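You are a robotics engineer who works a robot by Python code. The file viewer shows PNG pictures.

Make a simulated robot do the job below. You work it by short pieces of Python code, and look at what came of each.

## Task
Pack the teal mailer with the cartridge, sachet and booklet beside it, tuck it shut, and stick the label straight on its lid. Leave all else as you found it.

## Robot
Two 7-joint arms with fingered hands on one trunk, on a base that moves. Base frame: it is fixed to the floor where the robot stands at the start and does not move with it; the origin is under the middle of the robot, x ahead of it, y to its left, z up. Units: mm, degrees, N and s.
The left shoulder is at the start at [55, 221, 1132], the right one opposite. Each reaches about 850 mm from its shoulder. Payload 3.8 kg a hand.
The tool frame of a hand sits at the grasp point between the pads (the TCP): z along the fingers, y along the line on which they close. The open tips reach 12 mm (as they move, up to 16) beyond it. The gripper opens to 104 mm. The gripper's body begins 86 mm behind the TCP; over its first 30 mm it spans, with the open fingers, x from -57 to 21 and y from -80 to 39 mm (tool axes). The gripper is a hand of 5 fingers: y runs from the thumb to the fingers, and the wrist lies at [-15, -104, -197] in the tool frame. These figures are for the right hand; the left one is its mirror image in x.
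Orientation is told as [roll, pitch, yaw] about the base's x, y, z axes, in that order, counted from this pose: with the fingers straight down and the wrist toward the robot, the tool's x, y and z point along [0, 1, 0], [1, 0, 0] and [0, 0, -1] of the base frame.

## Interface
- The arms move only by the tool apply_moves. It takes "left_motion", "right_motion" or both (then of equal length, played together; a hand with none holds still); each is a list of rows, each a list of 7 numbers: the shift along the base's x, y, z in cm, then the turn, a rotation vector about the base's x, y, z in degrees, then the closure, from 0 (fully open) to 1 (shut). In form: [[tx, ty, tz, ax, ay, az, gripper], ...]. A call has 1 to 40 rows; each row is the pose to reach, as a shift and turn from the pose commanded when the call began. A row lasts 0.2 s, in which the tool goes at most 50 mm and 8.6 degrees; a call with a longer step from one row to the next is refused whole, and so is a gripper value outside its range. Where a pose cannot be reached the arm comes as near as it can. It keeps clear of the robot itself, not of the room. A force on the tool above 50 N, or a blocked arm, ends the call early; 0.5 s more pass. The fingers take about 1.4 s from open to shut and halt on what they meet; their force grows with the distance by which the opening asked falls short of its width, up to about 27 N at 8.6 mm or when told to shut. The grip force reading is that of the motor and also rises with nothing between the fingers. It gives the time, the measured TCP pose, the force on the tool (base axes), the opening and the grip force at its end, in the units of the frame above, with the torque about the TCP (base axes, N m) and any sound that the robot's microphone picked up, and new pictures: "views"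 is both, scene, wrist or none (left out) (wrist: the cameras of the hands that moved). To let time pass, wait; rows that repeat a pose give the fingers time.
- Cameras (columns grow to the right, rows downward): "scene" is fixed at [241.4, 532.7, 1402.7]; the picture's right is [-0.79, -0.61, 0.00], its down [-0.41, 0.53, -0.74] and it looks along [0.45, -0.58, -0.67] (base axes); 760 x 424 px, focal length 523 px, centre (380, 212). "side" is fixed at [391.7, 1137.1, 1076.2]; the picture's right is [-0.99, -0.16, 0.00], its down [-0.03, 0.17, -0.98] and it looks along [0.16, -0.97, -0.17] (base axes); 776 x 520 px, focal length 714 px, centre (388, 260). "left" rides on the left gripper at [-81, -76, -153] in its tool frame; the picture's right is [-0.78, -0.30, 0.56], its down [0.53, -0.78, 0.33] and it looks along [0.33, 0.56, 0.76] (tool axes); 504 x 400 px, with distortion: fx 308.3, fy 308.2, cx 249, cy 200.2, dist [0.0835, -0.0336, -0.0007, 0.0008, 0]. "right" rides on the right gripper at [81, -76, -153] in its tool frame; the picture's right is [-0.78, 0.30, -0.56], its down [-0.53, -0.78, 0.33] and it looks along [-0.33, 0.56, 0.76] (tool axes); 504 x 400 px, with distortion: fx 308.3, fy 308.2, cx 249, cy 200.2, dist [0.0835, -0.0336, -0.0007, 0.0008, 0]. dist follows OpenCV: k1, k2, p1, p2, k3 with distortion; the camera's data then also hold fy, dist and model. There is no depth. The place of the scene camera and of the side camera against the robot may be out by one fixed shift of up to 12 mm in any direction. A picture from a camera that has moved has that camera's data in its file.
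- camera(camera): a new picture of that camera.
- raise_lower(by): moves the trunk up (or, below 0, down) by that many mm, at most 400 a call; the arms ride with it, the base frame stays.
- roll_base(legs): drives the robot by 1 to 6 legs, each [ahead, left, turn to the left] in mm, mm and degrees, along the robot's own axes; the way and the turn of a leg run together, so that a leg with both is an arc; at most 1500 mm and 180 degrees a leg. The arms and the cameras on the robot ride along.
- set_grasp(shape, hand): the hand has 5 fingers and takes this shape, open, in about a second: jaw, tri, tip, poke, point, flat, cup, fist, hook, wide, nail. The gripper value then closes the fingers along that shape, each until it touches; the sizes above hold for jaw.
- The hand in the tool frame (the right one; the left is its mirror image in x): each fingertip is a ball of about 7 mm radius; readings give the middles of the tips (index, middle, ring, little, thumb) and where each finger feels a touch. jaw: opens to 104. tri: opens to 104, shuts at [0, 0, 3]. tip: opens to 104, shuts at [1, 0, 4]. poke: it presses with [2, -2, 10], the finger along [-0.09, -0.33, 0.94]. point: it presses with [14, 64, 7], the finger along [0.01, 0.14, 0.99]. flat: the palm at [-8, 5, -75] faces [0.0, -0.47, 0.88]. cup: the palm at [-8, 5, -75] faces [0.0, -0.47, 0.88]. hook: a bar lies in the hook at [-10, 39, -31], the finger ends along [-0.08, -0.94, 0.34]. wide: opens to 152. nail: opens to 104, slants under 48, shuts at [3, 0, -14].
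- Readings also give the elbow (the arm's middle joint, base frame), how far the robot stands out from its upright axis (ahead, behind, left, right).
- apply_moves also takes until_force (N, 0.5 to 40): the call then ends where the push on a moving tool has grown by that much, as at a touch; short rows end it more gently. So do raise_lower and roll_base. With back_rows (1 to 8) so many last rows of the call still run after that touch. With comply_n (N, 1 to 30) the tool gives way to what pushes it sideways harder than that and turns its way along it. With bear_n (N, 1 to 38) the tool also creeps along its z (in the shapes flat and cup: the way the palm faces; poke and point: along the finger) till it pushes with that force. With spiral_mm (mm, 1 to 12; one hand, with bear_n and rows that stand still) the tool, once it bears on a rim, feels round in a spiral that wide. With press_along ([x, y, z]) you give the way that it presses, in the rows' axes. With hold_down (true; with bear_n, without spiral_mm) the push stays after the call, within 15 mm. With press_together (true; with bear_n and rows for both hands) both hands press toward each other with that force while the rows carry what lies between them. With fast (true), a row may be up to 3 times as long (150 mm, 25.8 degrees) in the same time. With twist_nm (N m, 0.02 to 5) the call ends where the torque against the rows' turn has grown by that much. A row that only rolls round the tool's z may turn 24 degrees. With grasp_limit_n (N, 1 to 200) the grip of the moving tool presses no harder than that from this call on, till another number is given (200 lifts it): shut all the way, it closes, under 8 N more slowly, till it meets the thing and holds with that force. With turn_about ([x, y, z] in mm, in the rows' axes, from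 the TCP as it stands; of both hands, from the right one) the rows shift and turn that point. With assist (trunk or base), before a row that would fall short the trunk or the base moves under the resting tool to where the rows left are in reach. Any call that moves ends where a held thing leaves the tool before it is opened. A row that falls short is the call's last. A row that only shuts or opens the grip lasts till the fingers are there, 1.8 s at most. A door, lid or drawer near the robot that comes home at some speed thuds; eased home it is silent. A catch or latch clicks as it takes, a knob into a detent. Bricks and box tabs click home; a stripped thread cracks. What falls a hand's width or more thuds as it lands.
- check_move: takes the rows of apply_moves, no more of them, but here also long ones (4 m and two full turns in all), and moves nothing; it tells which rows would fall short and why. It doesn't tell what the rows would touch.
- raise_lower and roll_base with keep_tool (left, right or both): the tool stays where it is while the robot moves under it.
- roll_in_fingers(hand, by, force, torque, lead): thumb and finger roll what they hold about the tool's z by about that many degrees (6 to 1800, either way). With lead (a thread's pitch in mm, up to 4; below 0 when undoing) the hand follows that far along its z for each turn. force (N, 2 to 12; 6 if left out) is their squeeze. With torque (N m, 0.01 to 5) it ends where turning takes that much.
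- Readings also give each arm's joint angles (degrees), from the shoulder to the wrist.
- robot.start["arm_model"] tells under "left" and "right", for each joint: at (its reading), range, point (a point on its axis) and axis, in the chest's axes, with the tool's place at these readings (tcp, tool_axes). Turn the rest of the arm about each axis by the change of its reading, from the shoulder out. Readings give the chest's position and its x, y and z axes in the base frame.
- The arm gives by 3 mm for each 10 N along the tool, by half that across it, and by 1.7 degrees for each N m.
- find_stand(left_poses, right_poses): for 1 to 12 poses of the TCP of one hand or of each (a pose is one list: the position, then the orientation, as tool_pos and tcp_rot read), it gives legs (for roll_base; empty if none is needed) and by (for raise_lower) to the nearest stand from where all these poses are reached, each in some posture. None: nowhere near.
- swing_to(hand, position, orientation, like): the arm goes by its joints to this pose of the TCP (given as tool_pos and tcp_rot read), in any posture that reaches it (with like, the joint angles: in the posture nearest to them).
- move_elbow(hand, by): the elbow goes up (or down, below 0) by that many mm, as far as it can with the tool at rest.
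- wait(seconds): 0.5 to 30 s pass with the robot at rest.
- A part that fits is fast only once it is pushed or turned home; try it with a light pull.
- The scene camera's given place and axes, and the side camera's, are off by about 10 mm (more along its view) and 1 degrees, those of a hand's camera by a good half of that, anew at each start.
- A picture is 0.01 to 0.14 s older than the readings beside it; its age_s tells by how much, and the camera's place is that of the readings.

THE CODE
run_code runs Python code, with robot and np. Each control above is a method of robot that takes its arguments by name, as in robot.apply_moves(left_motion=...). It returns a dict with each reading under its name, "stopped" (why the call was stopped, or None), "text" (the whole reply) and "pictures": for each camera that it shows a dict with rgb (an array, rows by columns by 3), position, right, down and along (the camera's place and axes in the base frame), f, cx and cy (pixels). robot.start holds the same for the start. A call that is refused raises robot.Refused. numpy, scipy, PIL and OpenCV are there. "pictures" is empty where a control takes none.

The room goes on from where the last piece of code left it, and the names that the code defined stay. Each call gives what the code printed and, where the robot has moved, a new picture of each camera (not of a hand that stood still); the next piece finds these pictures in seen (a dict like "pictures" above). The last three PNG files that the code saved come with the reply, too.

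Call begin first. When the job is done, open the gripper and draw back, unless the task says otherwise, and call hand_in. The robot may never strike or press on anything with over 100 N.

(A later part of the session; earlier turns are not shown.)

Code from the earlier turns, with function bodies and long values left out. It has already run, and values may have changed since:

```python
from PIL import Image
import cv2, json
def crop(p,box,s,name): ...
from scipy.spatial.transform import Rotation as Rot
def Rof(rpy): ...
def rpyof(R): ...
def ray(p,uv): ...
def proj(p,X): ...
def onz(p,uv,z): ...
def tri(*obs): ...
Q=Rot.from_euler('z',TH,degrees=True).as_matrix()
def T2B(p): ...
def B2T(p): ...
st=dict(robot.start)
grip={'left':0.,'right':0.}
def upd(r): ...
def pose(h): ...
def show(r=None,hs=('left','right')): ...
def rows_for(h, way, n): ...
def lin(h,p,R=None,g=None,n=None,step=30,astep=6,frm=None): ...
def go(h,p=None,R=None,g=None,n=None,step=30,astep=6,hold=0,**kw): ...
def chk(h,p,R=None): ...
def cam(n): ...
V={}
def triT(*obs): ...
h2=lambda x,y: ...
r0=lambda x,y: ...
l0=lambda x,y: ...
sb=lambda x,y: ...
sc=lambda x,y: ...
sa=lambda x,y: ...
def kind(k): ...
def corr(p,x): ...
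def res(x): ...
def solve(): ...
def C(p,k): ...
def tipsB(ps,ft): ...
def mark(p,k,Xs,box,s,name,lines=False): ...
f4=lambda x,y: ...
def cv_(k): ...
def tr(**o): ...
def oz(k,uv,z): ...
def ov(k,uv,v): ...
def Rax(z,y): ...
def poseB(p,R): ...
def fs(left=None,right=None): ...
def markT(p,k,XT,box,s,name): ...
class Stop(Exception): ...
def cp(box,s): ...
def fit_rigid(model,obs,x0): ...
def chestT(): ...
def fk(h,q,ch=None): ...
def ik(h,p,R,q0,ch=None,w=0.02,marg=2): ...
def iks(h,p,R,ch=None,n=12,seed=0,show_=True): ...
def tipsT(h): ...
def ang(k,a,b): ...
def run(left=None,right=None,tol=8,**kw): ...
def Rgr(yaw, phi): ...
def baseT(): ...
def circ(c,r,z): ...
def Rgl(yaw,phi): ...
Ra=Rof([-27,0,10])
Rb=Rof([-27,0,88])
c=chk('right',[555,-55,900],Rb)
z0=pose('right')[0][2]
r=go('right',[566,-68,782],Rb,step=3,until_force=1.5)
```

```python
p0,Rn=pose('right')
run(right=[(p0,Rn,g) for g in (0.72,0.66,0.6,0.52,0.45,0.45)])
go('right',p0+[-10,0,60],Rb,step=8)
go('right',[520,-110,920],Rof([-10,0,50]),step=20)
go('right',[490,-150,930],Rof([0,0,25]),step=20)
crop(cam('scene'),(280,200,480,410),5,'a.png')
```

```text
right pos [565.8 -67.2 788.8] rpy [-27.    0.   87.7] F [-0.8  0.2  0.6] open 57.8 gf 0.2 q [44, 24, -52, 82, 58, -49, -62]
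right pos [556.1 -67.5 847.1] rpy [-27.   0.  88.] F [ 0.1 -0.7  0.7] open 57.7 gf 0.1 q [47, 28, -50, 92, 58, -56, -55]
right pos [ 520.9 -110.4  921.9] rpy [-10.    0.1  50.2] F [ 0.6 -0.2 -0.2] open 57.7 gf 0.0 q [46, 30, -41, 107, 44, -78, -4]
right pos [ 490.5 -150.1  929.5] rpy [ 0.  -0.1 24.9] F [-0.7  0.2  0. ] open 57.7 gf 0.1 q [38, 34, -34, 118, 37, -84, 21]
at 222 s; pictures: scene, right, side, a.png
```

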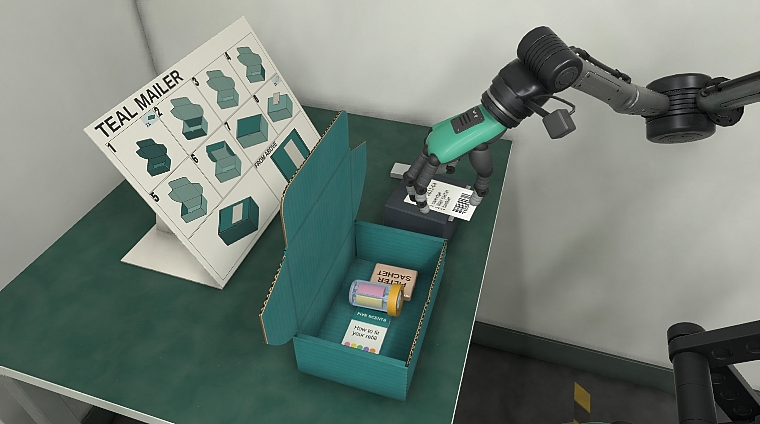

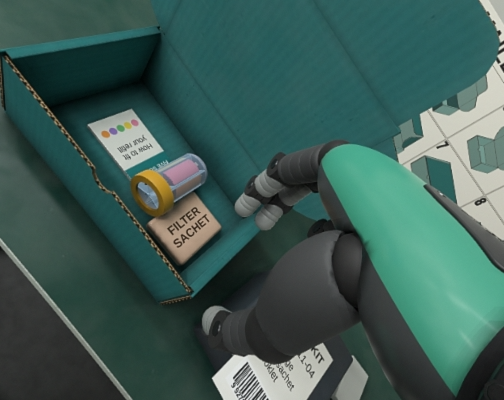

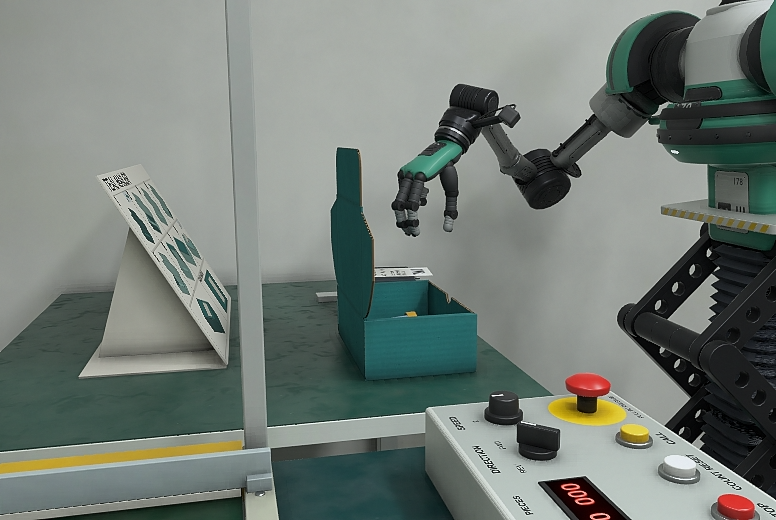

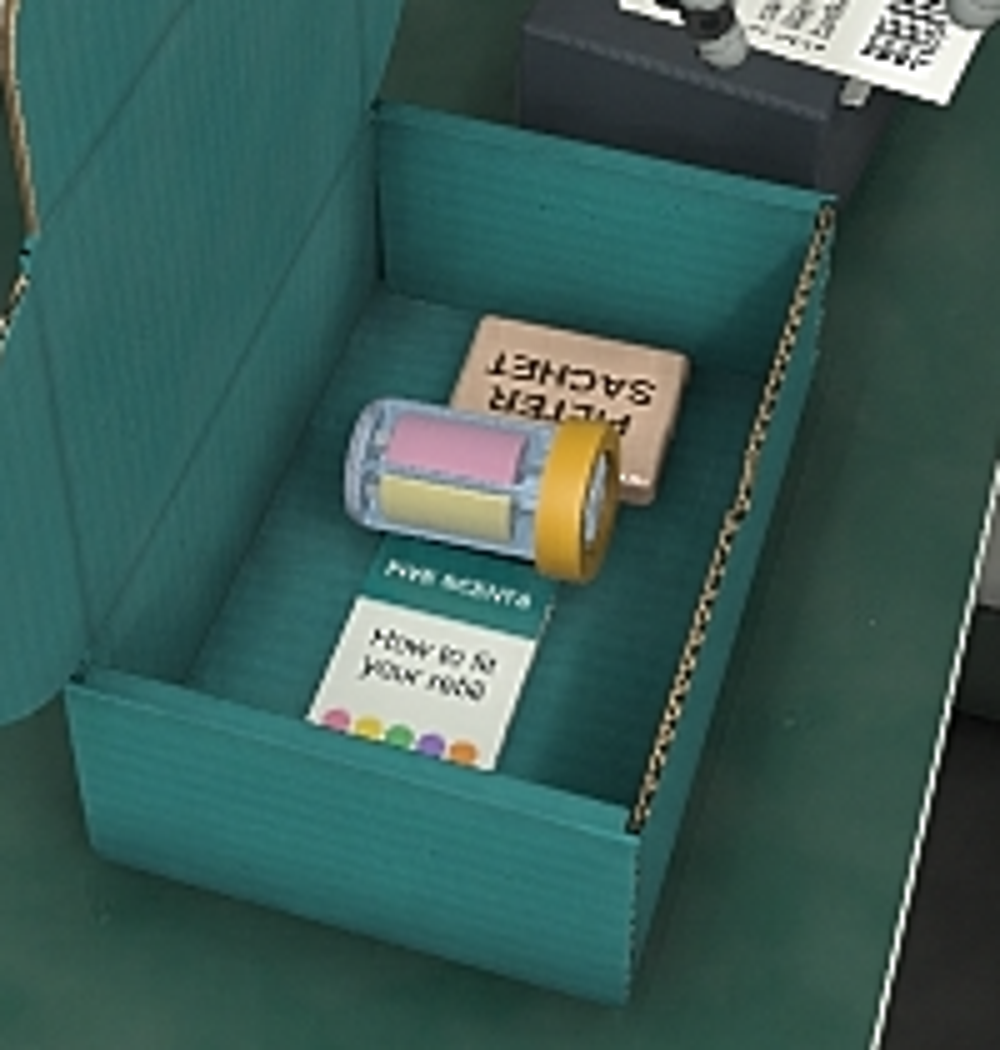

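```python
V['R24']=seen['right']
print('crease L',tr(S=sb(160,562),D=sc(408,318),R7=h2(872,127)))
print('crease R',tr(S=sb(388,212),D=sc(306,272)))
print('wingL top',tr(S=sb(70,788),D=sc(455,432),R18=h2(842,62)))
print('wingL low',tr(S=sb(95,888),D=sc(458,603)))
print('wingR top',tr(S=sb(441,180),D=sc(283,318)))
def ou(k,uv,u):
    o,d=ray(cv_(k),uv);o=B2T(o);d=B2T(d);return (o+d*(u-o[0])/d[0]).round(1)
crop(V['R16'],(130,0,504,260),3,'a.png')
crop(V['R6'],(0,0,330,130),3.5,'b.png')
# rectify the lid plane from the scene camera
def rect(k,u0,name,v0=160,v1=-250,z0=1080,z1=750,s=3):
    vs,zs=np.meshgrid(np.arange(v0,v1,-1/s),np.arange(z0,z1,-1/s))
    us=u0-0.0125*(vs-(-45))
    X=np.stack([us.ravel(),vs.ravel(),zs.ravel()],1)@Q.T
    uv=proj(cv_(k),X).astype(np.float32)
    im=cv2.remap(V[k]['rgb'],uv[:,0].reshape(vs.shape),uv[:,1].reshape(vs.shape),cv2.INTER_CUBIC)
    im=np.clip(im*1.4,0,255).astype(np.uint8)
    for v in range(-250,161,50): x=int((v0-v)*s); cv2.line(im,(x,0),(x,12),(255,0,0),1); cv2.putText(im,str(v),(x,25),0,.45,(255,0,0))
    for z in range(750,1081,50): y=int((z0-z)*s); cv2.line(im,(0,y),(12,y),(255,0,0),1); cv2.putText(im,str(z),(14,y),0,.45,(255,0,0))
    Image.fromarray(im).save(name)
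rect('S',632,'c.png')
```

```text
crease L (array([664.5,  -7.6, 953.5]), [32.8, 46.7, 52.8])
crease R (array([ 637.8, -153.5,  978.3]), [1.0, 1.0])
wingL top (array([632.4, 129.8, 954.2]), [0.8, 1.1, 1.3])
wingL low (array([631. , 130.8, 903.7]), [0.2, 0.2])
wingR top (array([ 638.9, -218.4,  953.6]), [1.7, 1.7])
at 222 s; pictures: a.png, b.png, c.png
```

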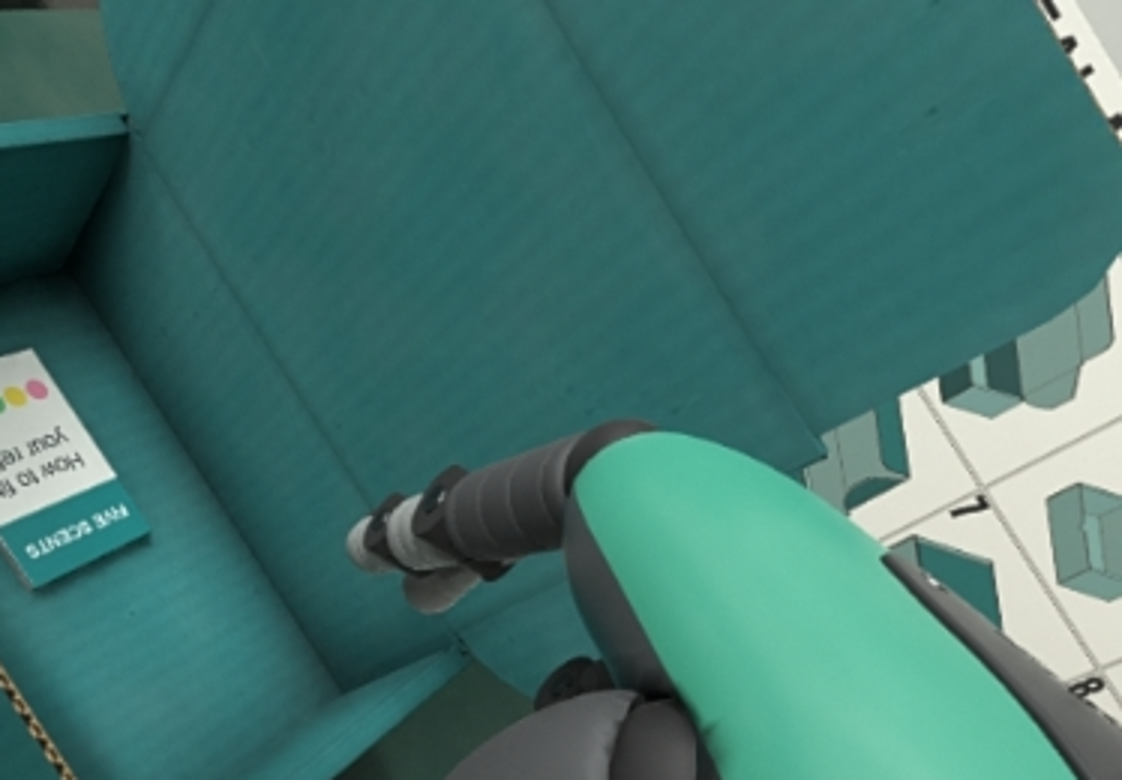

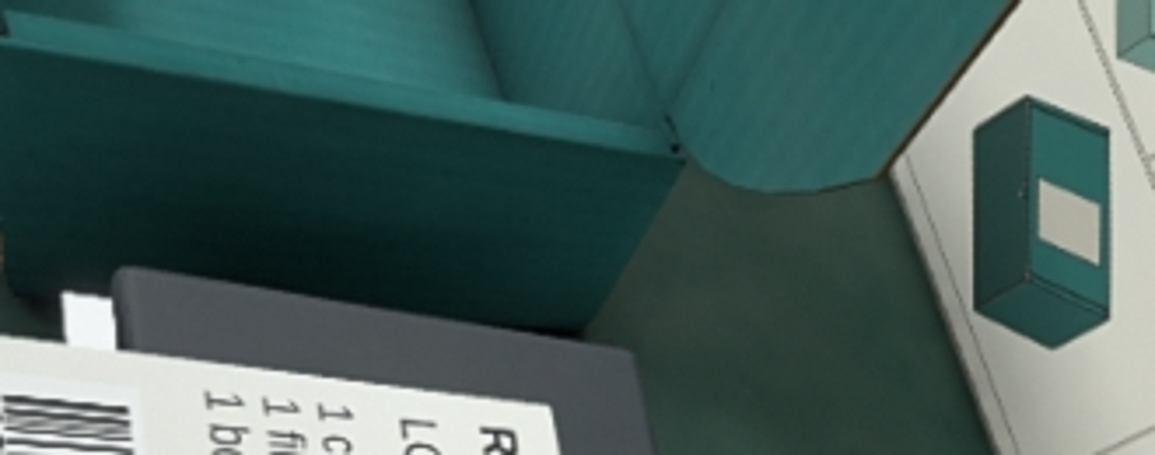

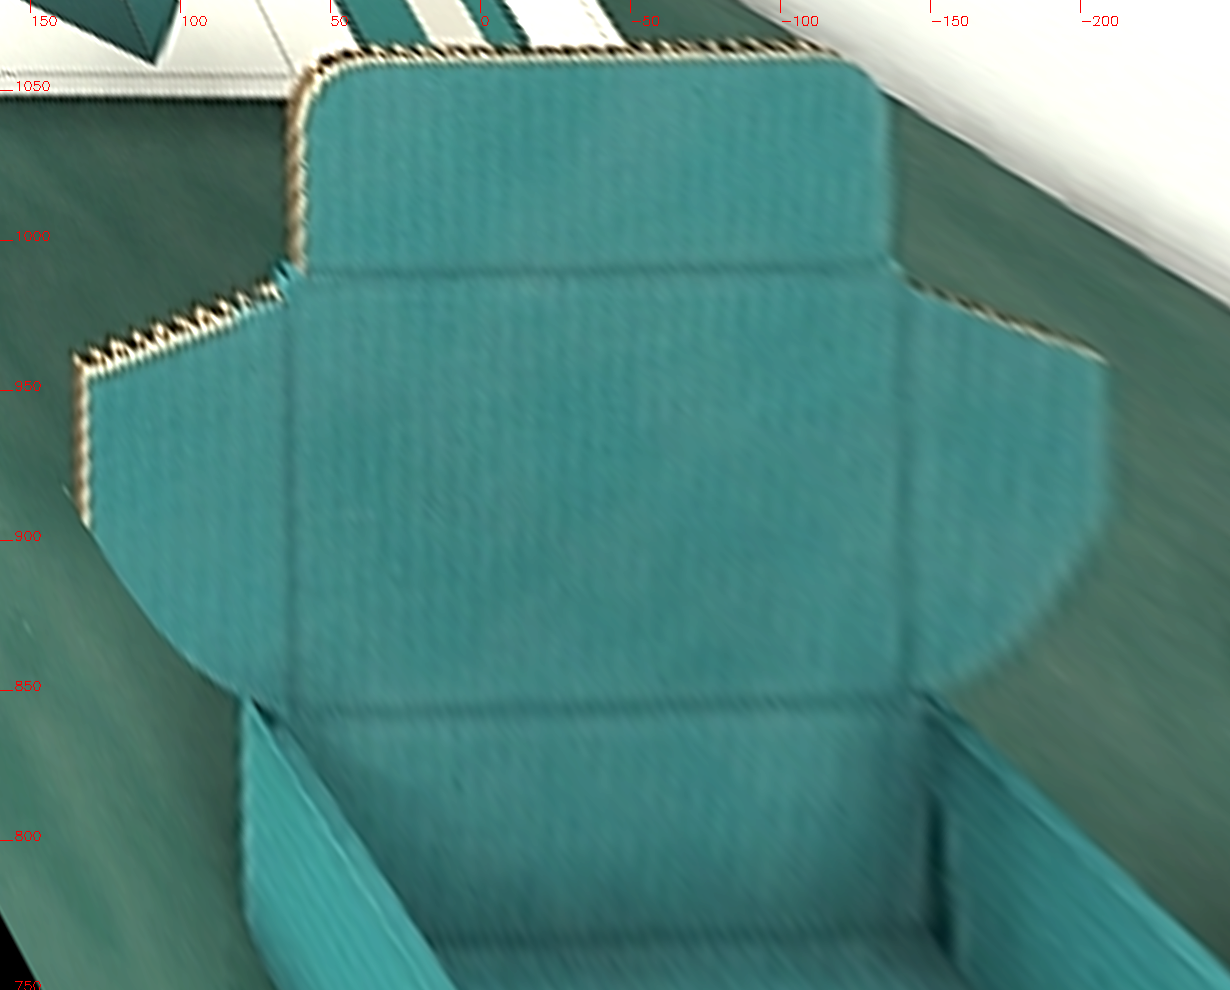

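```python
go('right',[440,-330,950],Rof([0,-15,10]),step=30)
for P_,R_ in [([280,250,760],[0,-15,0]),([340,220,880],[0,-10,0]),([440,170,930],[0,0,0])]:
    c=chk('left',P_,R_); assert 'every row' in c['text']
    go('left',P_,R_,step=30)
prof={}
def profile(name):
    V['Dx']=cam('side'); p,R=pose('left'); s=3
    ys,zs=np.meshgrid(np.arange(130,-170,-1/s),np.arange(-240,40,1/s))
    X=(p[None]+np.stack([0*ys.ravel(),ys.ravel(),zs.ravel()],1)@R.T)@Q.T
    uv=proj(cv_('Dx'),X).astype(np.float32)
    im=cv2.remap(V['Dx']['rgb'],uv[:,0].reshape(ys.shape),uv[:,1].reshape(ys.shape),cv2.INTER_CUBIC)
    im=np.clip(im*1.3,0,255).astype(np.uint8)
    for y in range(-150,130,50): x=int((130-y)*s); cv2.line(im,(x,0),(x,im.shape[0]),(255,120,120),1); cv2.putText(im,str(y),(x,20),0,.6,(255,0,0),2)
    for z in range(-200,40,50): y=int((z+240)*s); cv2.line(im,(0,y),(im.shape[1],y),(255,120,120),1); cv2.putText(im,str(z),(2,y),0,.6,(255,0,0),2)
    cv2.putText(im,name,(50,60),0,1,(0,0,255),2); prof[name]=im; print(name,st['left_fingertips'])
go('left',[440,170,930],[0,0,-22])
for sh in ('jaw','point','poke','flat'):
    upd(robot.set_grasp(shape=sh,hand='left')); profile(sh)
Image.fromarray(np.hstack([prof['jaw'],prof['point']])).save('a.png');Image.fromarray(np.hstack([prof['poke'],prof['flat']])).save('b.png')
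```

```text
right pos [ 437.2 -331.8  950.8] rpy [  0.3 -15.1  10.4] F [ 0.4  0.2 -0.2] open 57.7 gf 0.0 q [-16, 56, 17, 137, 44, -58, 23]
every row is in reach
left fingertips at the last pose, as now bent (base frame): [[230.0, 348.0, 773.0], [226.0, 363.0, 772.0], [220.0, 380.0, 776.0], [207.0, 391.0, 794.0], [122.0, 314.0, 743.0]]
left pos [279.8 249.8 763.2] rpy [  0.3 -14.7  -0.3] F [-0.1 -0.9  0.3] open 103.9 gf 0.0 q [-57, 28, 13, 136, 1, -25, 29]
left hand would fall short: row 2, 3 (row 2: joint 4 at its end (1 is at the shoulder); short by 30.0 mm and 1.0 degrees; the last pose is in reach with the trunk moved by 50.0 mm; with assist the robot looks for a place from which the rows are in reach)
left fingertips at the last pose, as now bent (base frame): [[298.0, 341.0, 885.0], [293.0, 357.0, 884.0], [287.0, 374.0, 888.0], [276.0, 385.0, 906.0], [188.0, 306.0, 865.0]]
Traceback (most recent call last):
  File "code54", line 4, in <module>
    c=chk('left',P_,R_); assert 'every row' in c['text']
                                ^^^^^^^^^^^^^^^^^^^^^^^^
AssertionError
at 226 s; pictures: scene, right, left, side
```

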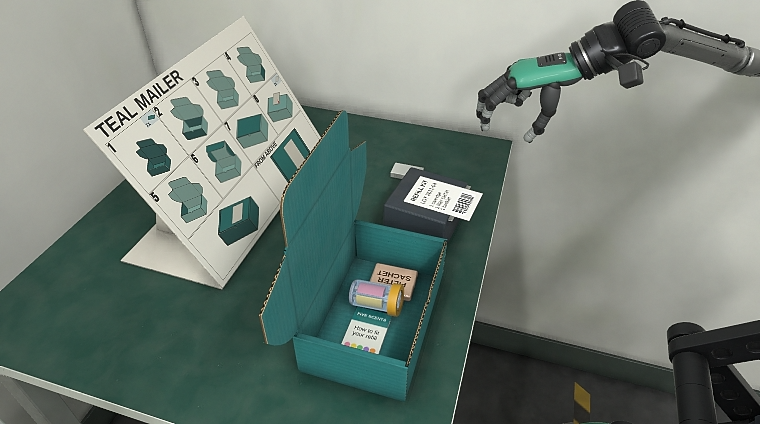

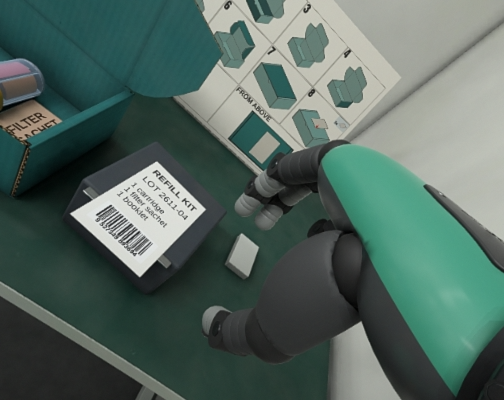

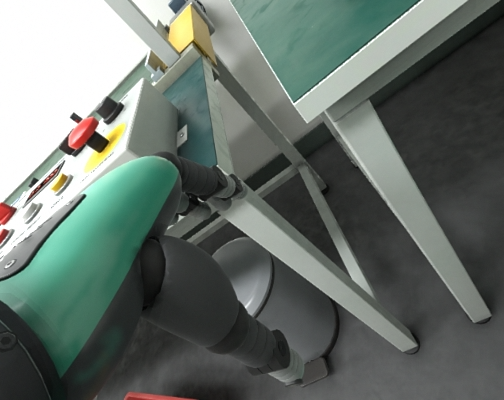

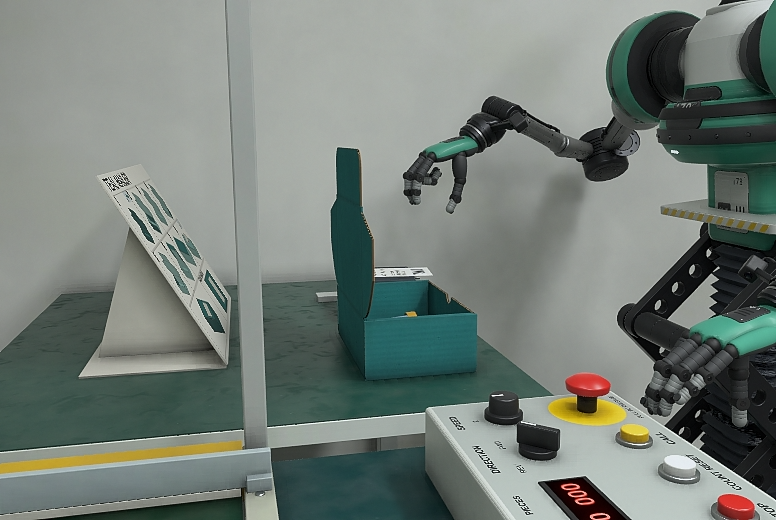

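```python
print(st['stands out'],B2T(st['right_elbow']))
for P_,R_ in [([345,215,810],[0,-10,0]),([450,170,925],[0,-5,0])]:
    c=chk('left',P_,R_); assert 'every row' in c['text']
    go('left',P_,R_,step=30)
prof={}
def profile(name):
    V['Dx']=cam('side'); p,R=pose('left'); s=3
    ys,zs=np.meshgrid(np.arange(130,-170,-1/s),np.arange(-240,40,1/s))
    X=(p[None]+np.stack([0*ys.ravel(),ys.ravel(),zs.ravel()],1)@R.T)@Q.T
    uv=proj(cv_('Dx'),X).astype(np.float32)
    im=cv2.remap(V['Dx']['rgb'],uv[:,0].reshape(ys.shape),uv[:,1].reshape(ys.shape),cv2.INTER_CUBIC)
    im=np.clip(im*1.3,0,255).astype(np.uint8)
    for y in range(-150,130,50): x=int((130-y)*s); cv2.line(im,(x,0),(x,im.shape[0]),(255,120,120),1); cv2.putText(im,str(y),(x,20),0,.6,(255,0,0),2)
    for z in range(-200,40,50): y=int((z+240)*s); cv2.line(im,(0,y),(im.shape[1],y),(255,120,120),1); cv2.putText(im,str(z),(2,y),0,.6,(255,0,0),2)
    cv2.putText(im,name,(50,60),0,1,(0,0,255),2); prof[name]=im; print(name,st['left_fingertips'])
go('left',[450,170,925],[0,0,-22])
for sh in ('jaw','point','poke','flat'):
    upd(robot.set_grasp(shape=sh,hand='left')); profile(sh)
Image.fromarray(np.hstack([prof['jaw'],prof['point']])).save('a.png');Image.fromarray(np.hstack([prof['poke'],prof['flat']])).save('b.png')
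```

```text
[500.0, 354.0, 433.0, 547.0] [   3.9 -515.4 1030.7]
every row is in reach
left fingertips at the last pose, as now bent (base frame): [[304.0, 338.0, 815.0], [300.0, 354.0, 814.0], [294.0, 371.0, 818.0], [282.0, 382.0, 836.0], [194.0, 303.0, 795.0]]
left pos [344.3 215.2 808.3] rpy [ -0.1 -10.2   0.1] F [0.4 0.3 0.6] open 103.9 gf 0.0 q [-37, 34, 6, 140, 8, -50, 29]
every row is in reach
left fingertips at the last pose, as now bent (base frame): [[420.0, 333.0, 926.0], [415.0, 348.0, 925.0], [409.0, 365.0, 929.0], [400.0, 378.0, 948.0], [308.0, 298.0, 917.0]]
left pos [451.5 172.4 923.4] rpy [ 0.1 -4.8  0.3] F [ 0.1 -0.4  0.1] open 103.9 gf 0.1 q [11, 35, -9, 133, 21, -88, 30]
left pos [450.9 168.4 926.8] rpy [  0.1  -0.3 -22.4] F [ 0.2 -0.6 -0.8] open 103.9 gf 0.1 q [15, 40, -6, 127, 44, -85, 9]
jaw [[-5.5, 58.0, 2.3], [9.5, 59.6, 4.2], [27.6, 59.9, -0.3], [43.0, 57.2, -18.3], [-0.4, -59.6, 1.9]]
point [[-13.9, 62.4, 0.2], [9.1, -7.5, -52.8], [25.2, -10.1, -59.5], [37.3, -10.0, -61.9], [-17.6, 33.3, -26.8]]
poke [[-2.2, 7.0, 4.3], [9.5, -3.1, -43.1], [25.2, -6.9, -52.4], [36.8, -8.6, -57.2], [-9.6, 2.1, -39.2]]
flat [[-9.7, 91.2, -18.6], [11.2, 99.7, -14.2], [32.2, 93.8, -18.6], [55.4, 66.9, -28.4], [-43.2, 54.8, -45.8]]
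at 235 s; pictures: scene, left, side, a.png, b.png
```

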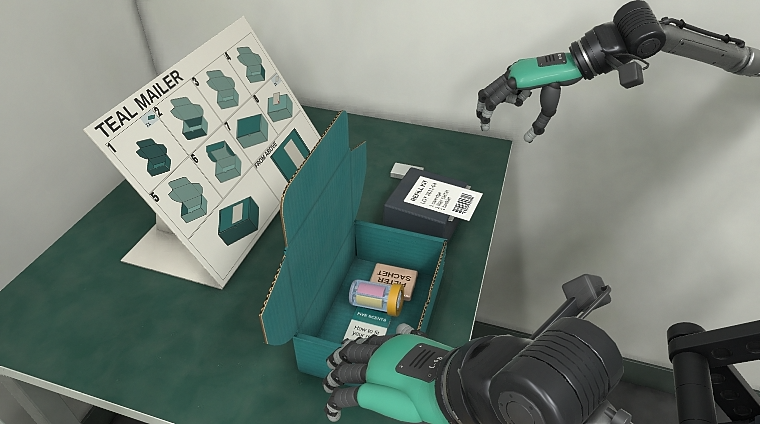

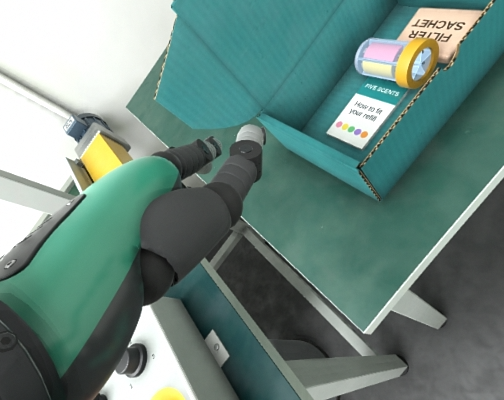

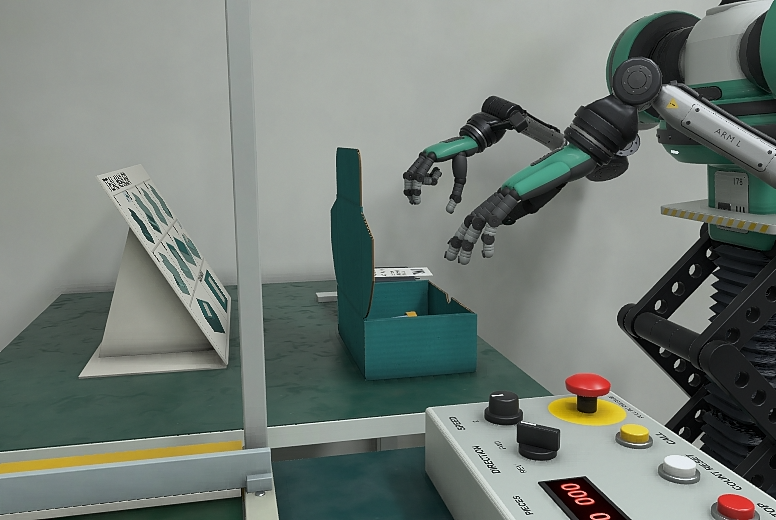

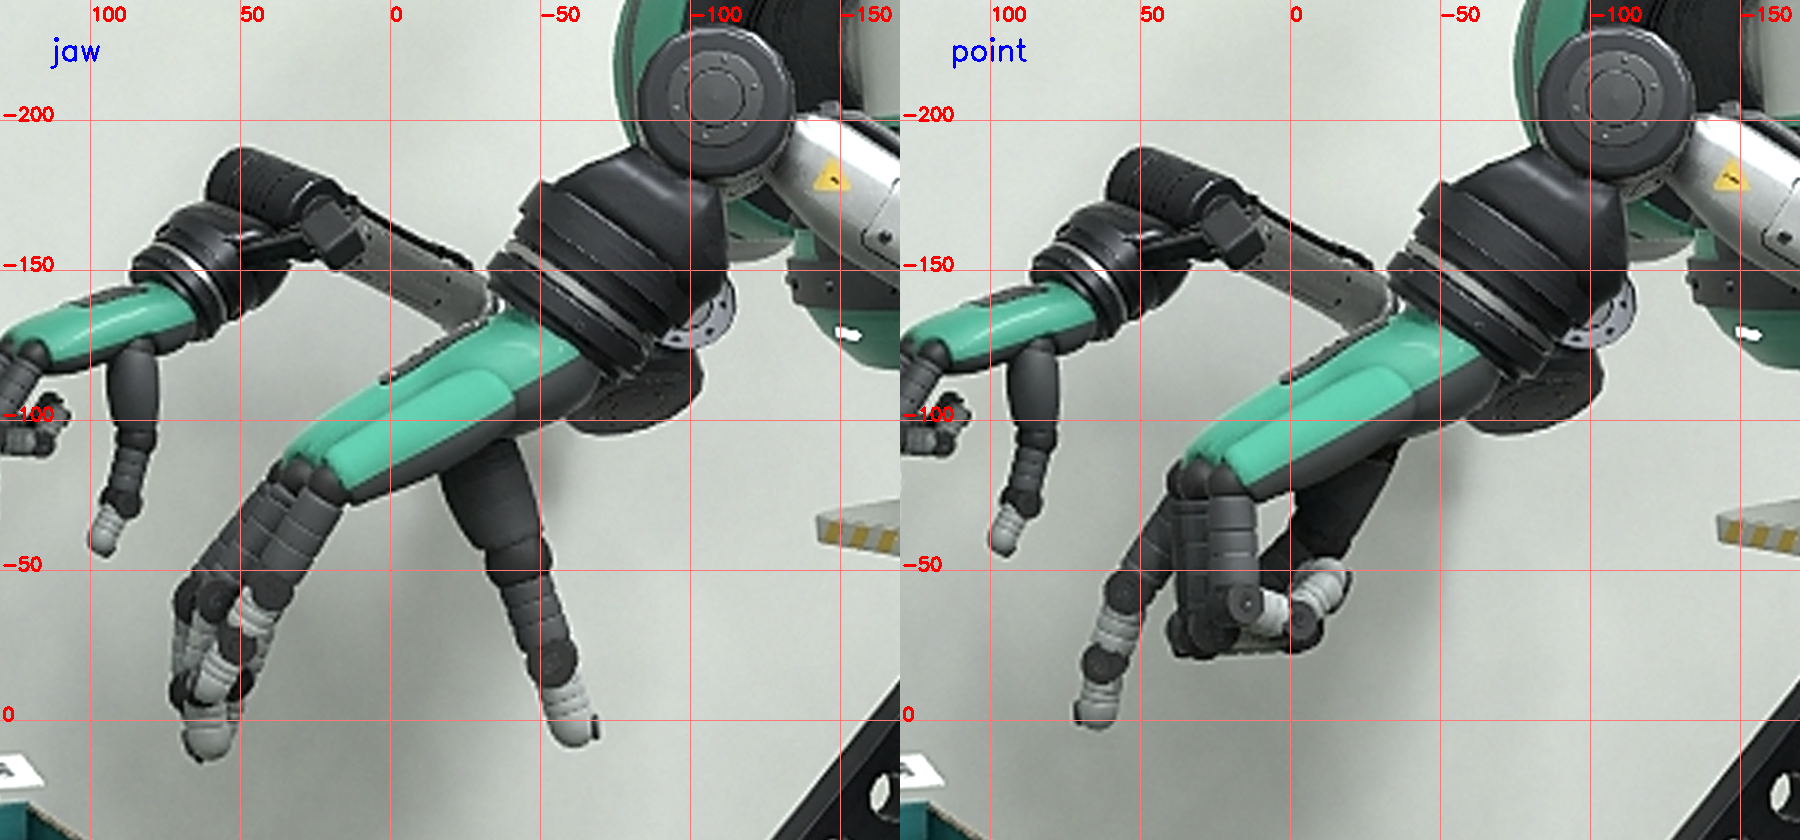

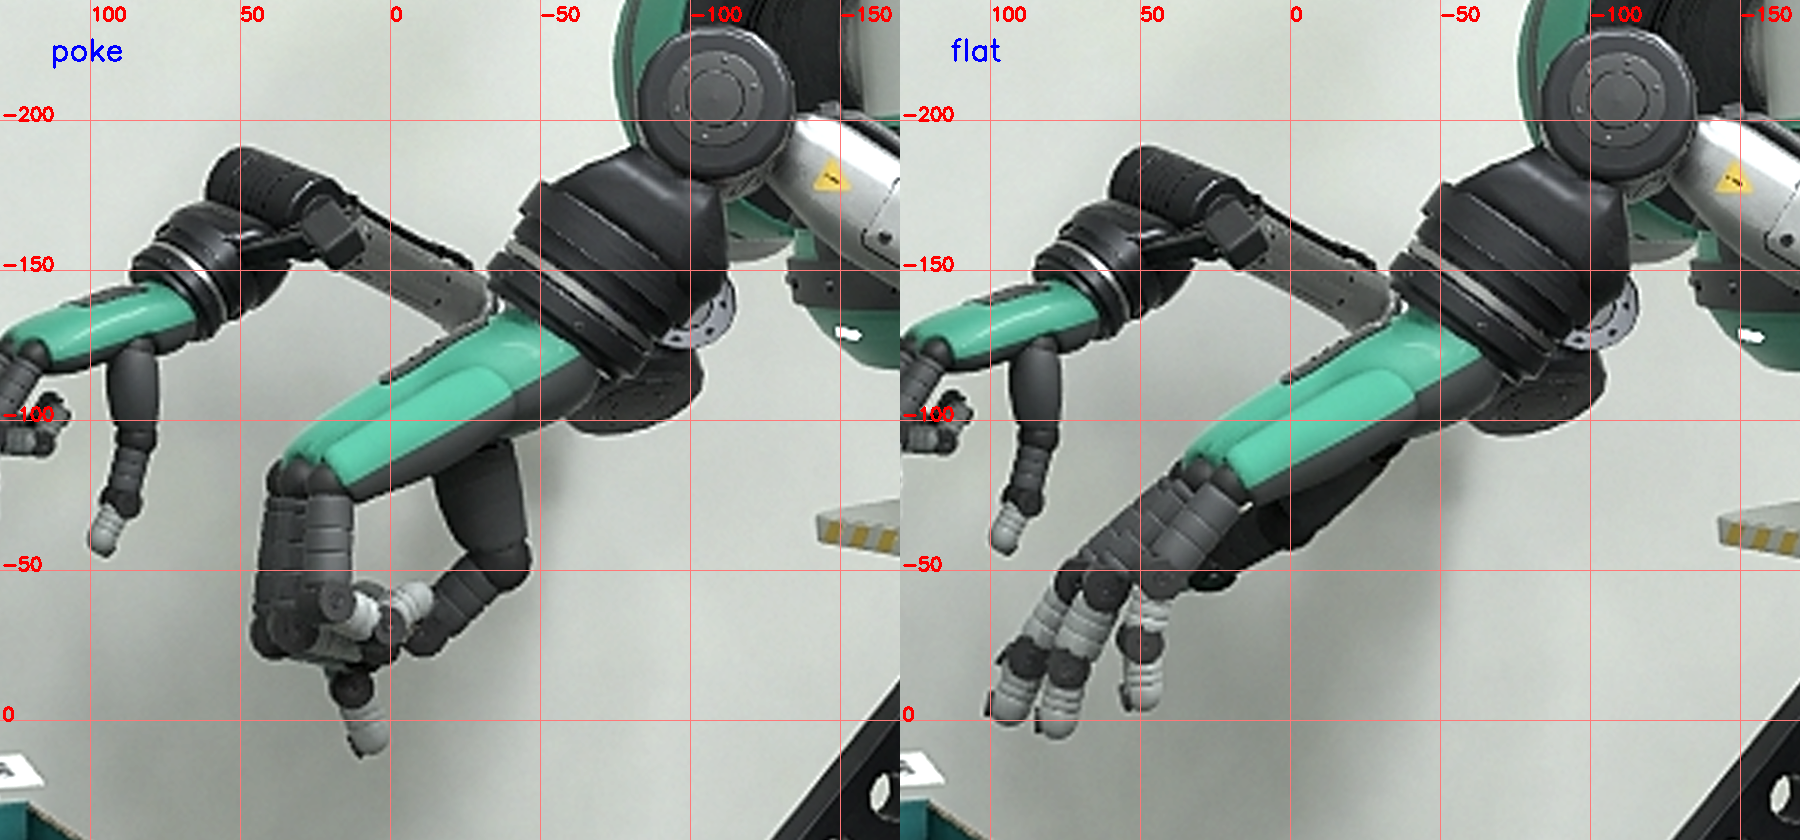

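```python
r=upd(robot.move_elbow(hand='right',by=-110)); show(r,['right']); print(st['stands out'],B2T(st['right_elbow']))
upd(robot.set_grasp(shape='point',hand='left')); upd(robot.set_grasp(shape='point',hand='right')); grip['right']=0;grip['left']=0
print(st['right_fingertips'],st['left_fingertips'])
BX=dict(u=635.3,v=-44.6,yaw=1.4,b=0.,gR=0.,gL=0.,a=0.)
ZH=838.5; LL=142.; HW=106.; FL=70.; DEP=150.; OW=118.; ZT=759.7
WING=[(0,5),(13,8),(30,18),(45,33),(58,50),(68,64),(68,115),(0,139)]
def bxR(B): return Rot.from_euler('z',B['yaw'],degrees=True).as_matrix()
def bx(p,B=None):
    B=B or BX; return (bxR(B)@np.array(p,float).T).T+[B['u'],B['v'],0]
def lidax(B):
    b=np.radians(B['b']); return np.array([-np.sin(b),0,np.cos(b)]),np.array([-np.cos(b),0,-np.sin(b)])  # along lid, inward normal
def lidpt(s,y,w=0,B=None):
    B=B or BX; e,n=lidax(B); return bx(np.array([0,y,ZH])+s*e+w*n,B)
def wingpt(side,w,s,off=0,B=None,g=None):  # side +1 left, -1 right; off along outer normal
    B=B or BX; g=np.radians((B['gL'] if side>0 else B['gR']) if g is None else g)
    return lidpt(s,side*(HW+w*np.cos(g)+off*np.sin(g)),w*np.sin(g)-off*np.cos(g),B)
def flappt(f,y,off=0,B=None,a=None):
    B=B or BX; a=np.radians(B['a'] if a is None else a)
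    return lidpt(LL+f*np.cos(a)+off*np.sin(a),y,f*np.sin(a)-off*np.cos(a),B)
def wires(B=None):
    B=B or BX
    W=[bx([[0,OW,ZH],[-DEP,OW,ZH],[-DEP,-OW,ZH],[0,-OW,ZH],[0,OW,ZH],[0,OW,ZT],[-DEP,OW,ZT],[-DEP,OW,ZH],[-DEP,OW,ZT],[-DEP,-OW,ZT],[-DEP,-OW,ZH]],B)]
    W.append([lidpt(s,y,0,B) for s,y in [(0,HW),(LL,HW),(LL,-HW),(0,-HW)]])
    for sd in(1,-1): W.append([wingpt(sd,w,s,0,B) for w,s in WING])
    W.append([flappt(f,y,0,B) for f,y in [(0,101),(55,101),(66,96),(FL,85),(FL,-85),(66,-96),(55,-101),(0,-101)]])
    return [np.array(w) for w in W]
def overlay(p,k,box,s,B=None,gain=1.3,draw=True):
    im=Image.fromarray(p['rgb']).crop(box); im=np.array(im.resize((int(im.width*s),int(im.height*s)),Image.BICUBIC))
    im=np.clip(im*gain,0,255).astype(np.uint8)
    if draw:
        c=C(p,k)
        for w in wires(B):
            pts=np.concatenate([np.linspace(a,b,8) for a,b in zip(w[:-1],w[1:])])@Q.T
            ok=((pts-c['position'])@c['along'])>0.55*np.linalg.norm(pts-c['position'],axis=1)
            uv=((proj(c,pts)-box[:2]+.5)*s)
            for i in range(len(uv)-1):
                if ok[i] and ok[i+1]: cv2.line(im,tuple(uv[i].round().astype(int).tolist()),tuple(uv[i+1].round().astype(int).tolist()),(255,60,60),1,cv2.LINE_AA)
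    return im
SB=(230,90,490,424);DB=(300,130,520,400)
def look(B=None,draw=True,name='a.png',tag='x'):
    V['S'+tag]=cam('scene');V['D'+tag]=cam('side')
    a=overlay(V['S'+tag],'scene',SB,3,B,draw=draw);b=overlay(V['D'+tag],'side',DB,1002/270,B,draw=draw)
    h=min(len(a),len(b)); Image.fromarray(np.hstack([a[:h],b[:h]])).save(name)
def SP(x,y): return (SB[0]+(x+.5)/3-.5,SB[1]+(y+.5)/3-.5)
def DP(x,y): return (DB[0]+(x-780+.5)/(1002/270)-.5,DB[1]+(y+.5)/(1002/270)-.5)
look()
Image.fromarray(np.hstack([overlay(V['R24'],'right',(0,0,504,400),1.8),overlay(cam('left'),'left',(0,0,504,400),1.8)])).save('b.png')
```

```text
right pos [ 437.9 -329.5  949.6] rpy [  0.4 -15.1  10.3] F [-0.4 -0.1  0.7] open 57.7 gf 0.0 q [-3, 25, 18, 137, 36, -78, -1]
[566.0, 354.0, 484.0, 419.0] [  24.6 -399.1  924.9]
[[13.6, 65.4, -0.3], [-9.5, -6.9, -54.7], [-25.9, -10.4, -58.5], [-38.6, -10.9, -62.8], [17.5, 32.8, -27.2]] [[-12.4, 57.8, 3.5], [10.0, -6.8, -57.4], [24.1, -10.1, -63.6], [36.7, -9.1, -67.3], [-18.2, 31.2, -26.5]]
at 239 s; pictures: scene, right, side, a.png, b.png
```

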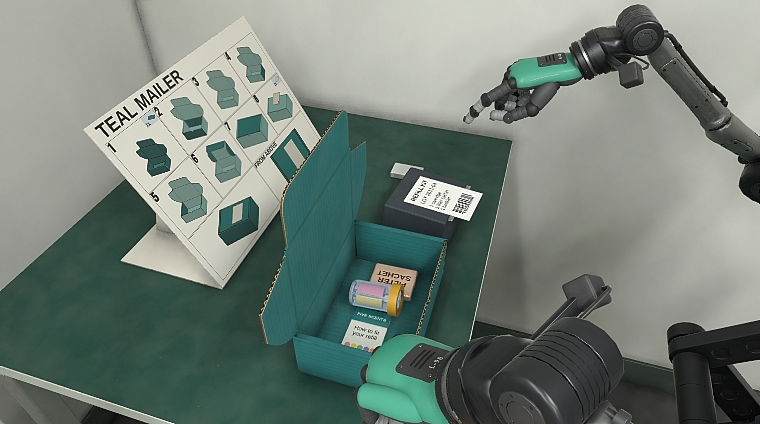

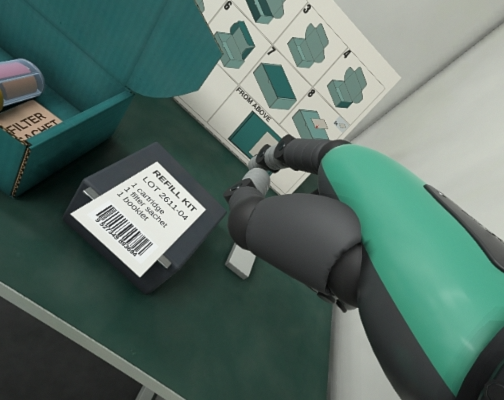

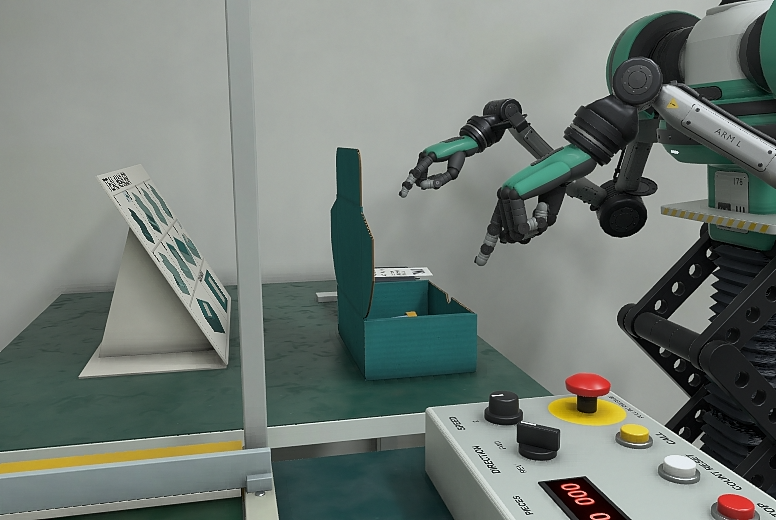

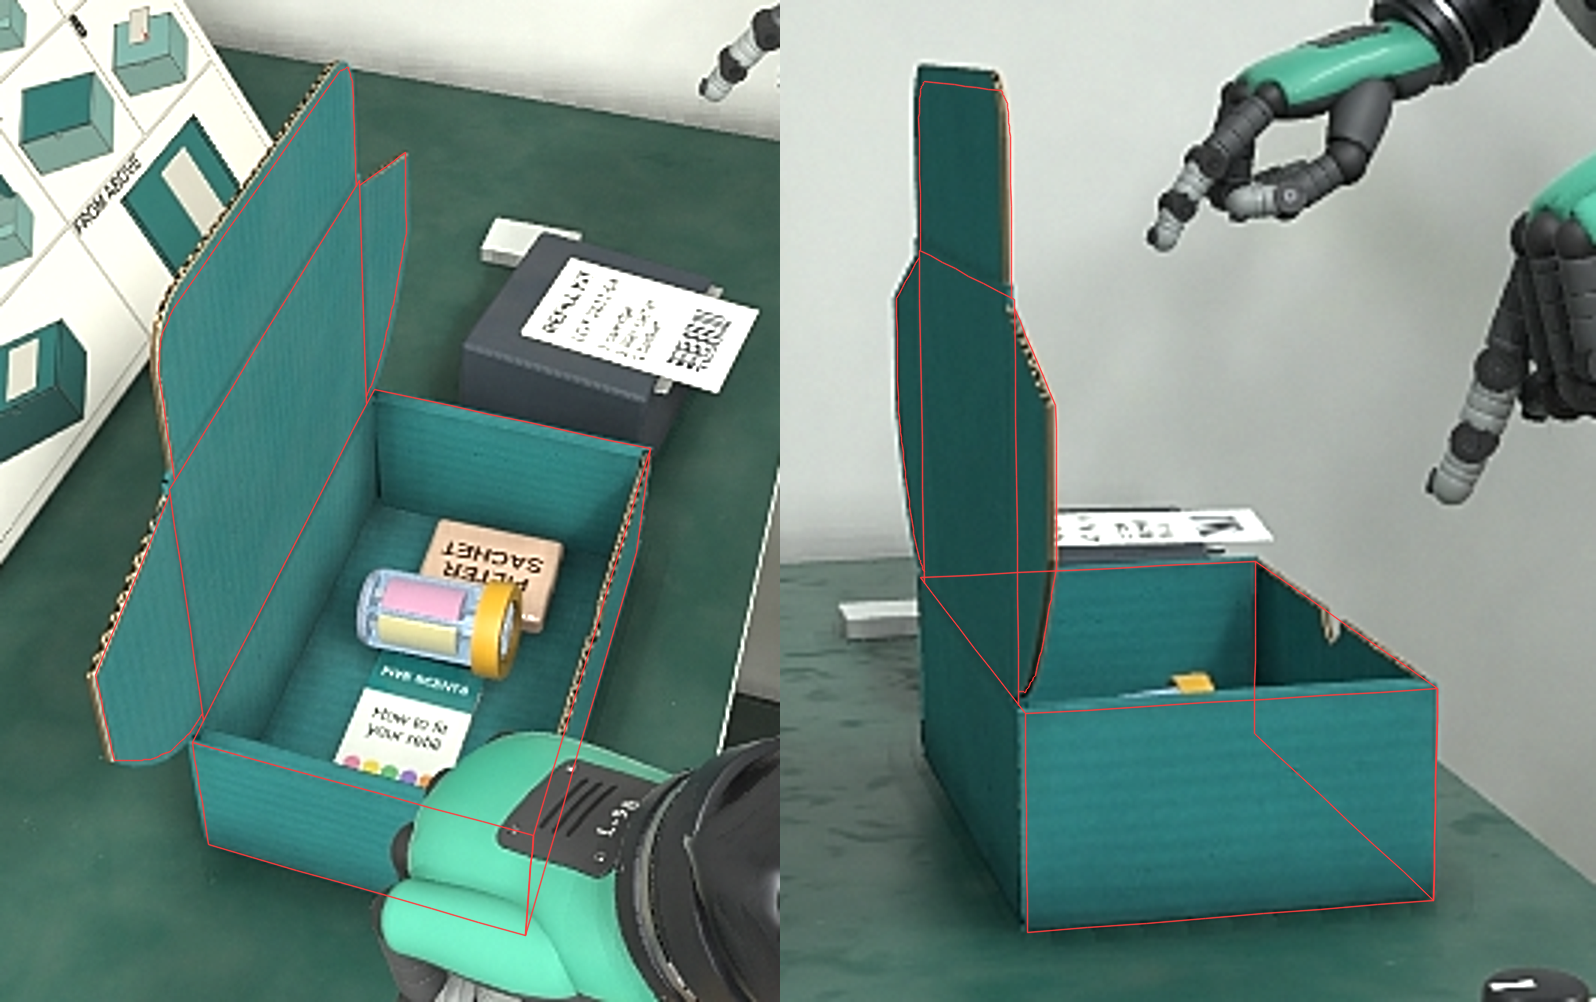

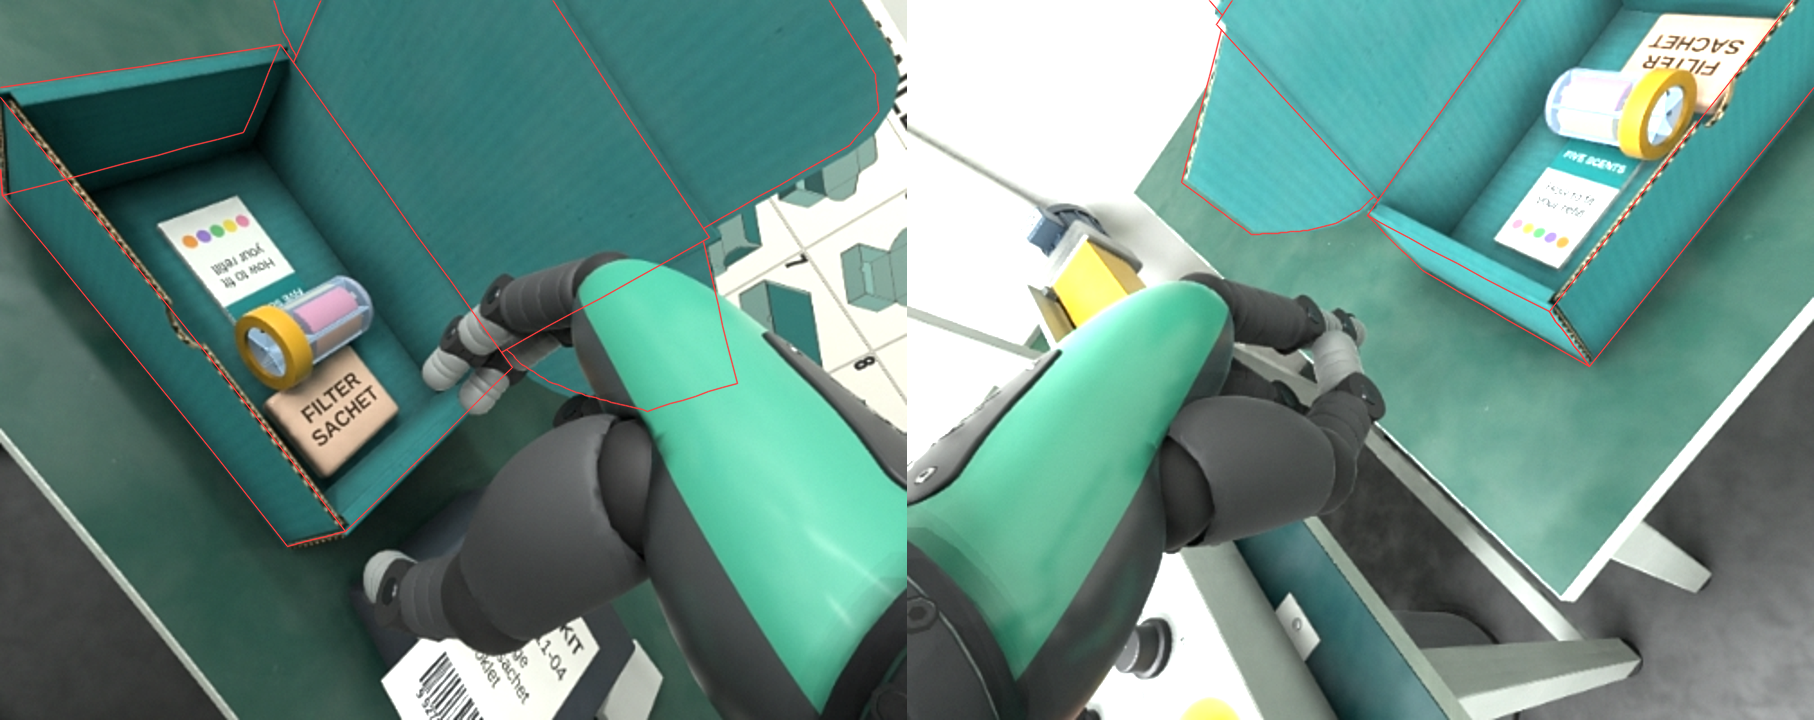

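```python
LL=145.;FL=72.;BX['u']=636.; WING=[(0,5),(13,8),(30,18),(45,33),(58,50),(68,64),(68,116),(0,141)]
Mi=np.diag([1,-1,1.])
def mir(R): return Mi@R@np.diag([-1,1,1.])
def tipoff(h): return np.array(st[h+'_fingertips'][0],float)
def tipway(h,pts,Rs,step=6,astep=3,off=None,g=None):
    off=tipoff(h) if off is None else np.array(off,float)
    if not isinstance(Rs,list): Rs=[Rs]*len(pts)
    p0,Ra=pose(h); cur=(p0+Ra@off,Ra); out=[]
    for p,R in zip(pts,Rs):
        seg=lin(h,p,R,g,None,step,astep,frm=cur); cur=(np.array(p,float),R)
        out+=[(a-b@off,b,c) for a,b,c in seg]
    return out
def tipgo(h,pts,Rs,step=6,astep=3,hold=0,off=None,**kw):
    w=tipway(h,pts,Rs,step,astep,off); w+=[w[-1]]*hold
    for i in range(0,len(w),40):
        r=run(**{h:w[i:i+40]},**kw)
        if r.get('stopped'): break
    print('  tip',tipsT(h)[0], 'meanF',B2T(r[h+'_mean force']).round(2).tolist() if h+'_mean force' in r else '', st['stands out'])
    return r
go('left',[400,230,880],[0,-10,0],step=30)
RW=Rgl(60,15)
w=tipway('right',[[590,-300,935]],RW,step=30,astep=6); print(robot.check_move(right_motion=rows_for('right',w,0))['text'])
tipgo('right',[[590,-300,935]],RW,step=30,astep=6)
tipgo('right',[[655,-250,915],wingpt(-1,60,77,16)],RW,step=10,hold=3)
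tipgo('right',[wingpt(-1,57,77,9,g=g) for g in range(10,61,10)],RW,step=5,hold=4)
look(dict(BX,gR=60))
```

```text
left pos [400.7 228.  880.4] rpy [ -0.1 -10.1   0.2] F [-0.5  0.2 -0.2] open 0.0 gf 0.1 q [-19, 33, 10, 140, 21, -68, 21]
every row is in reach
right fingertips at the last pose, as now bent (base frame): [[659.0, -74.0, 934.0], [580.0, -124.0, 927.0], [575.0, -132.0, 914.0], [574.0, -139.0, 903.0], [623.0, -93.0, 945.0]]
right pos [ 535.5 -271.9  921.2] rpy [ 74.8   0.3 -29.9] F [-0.4 -0.  -0.8] open 0.1 gf 0.0 q [-2, 14, 12, 110, 63, -39, 34]
  tip [ 591.3 -300.2  934.6] meanF  [604.0, 354.0, 460.0, 402.0]
right pos [ 600.6 -179.9  901.8] rpy [ 75.3  -0.2 -30. ] F [ 0.5 -1.3  0.7] open 0.1 gf 0.0 q [10, 12, -5, 98, 47, -28, 46]
right_touch [[13.9, 53.0, -18.5], None, None, None, None]
  tip [ 656.2 -208.4  915.8] meanF [0.54, -0.35, 0.07] [669.0, 354.0, 460.0, 336.0]
right pos [ 537.8 -160.5  902.6] rpy [ 74.8   0.3 -30.1] F [ 0.2 -1.  -1.1] open 96.3 gf 0.2 q [-2, 13, -6, 112, 38, -27, 55]
right_touch [[14.5, 49.0, -24.6], None, None, None, None]
  tip [ 593.  -188.8  915.3] meanF [0.45, -0.5, -0.09] [606.0, 354.0, 461.0, 342.0]
at 252 s; pictures: scene, right, left, side, a.png
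```

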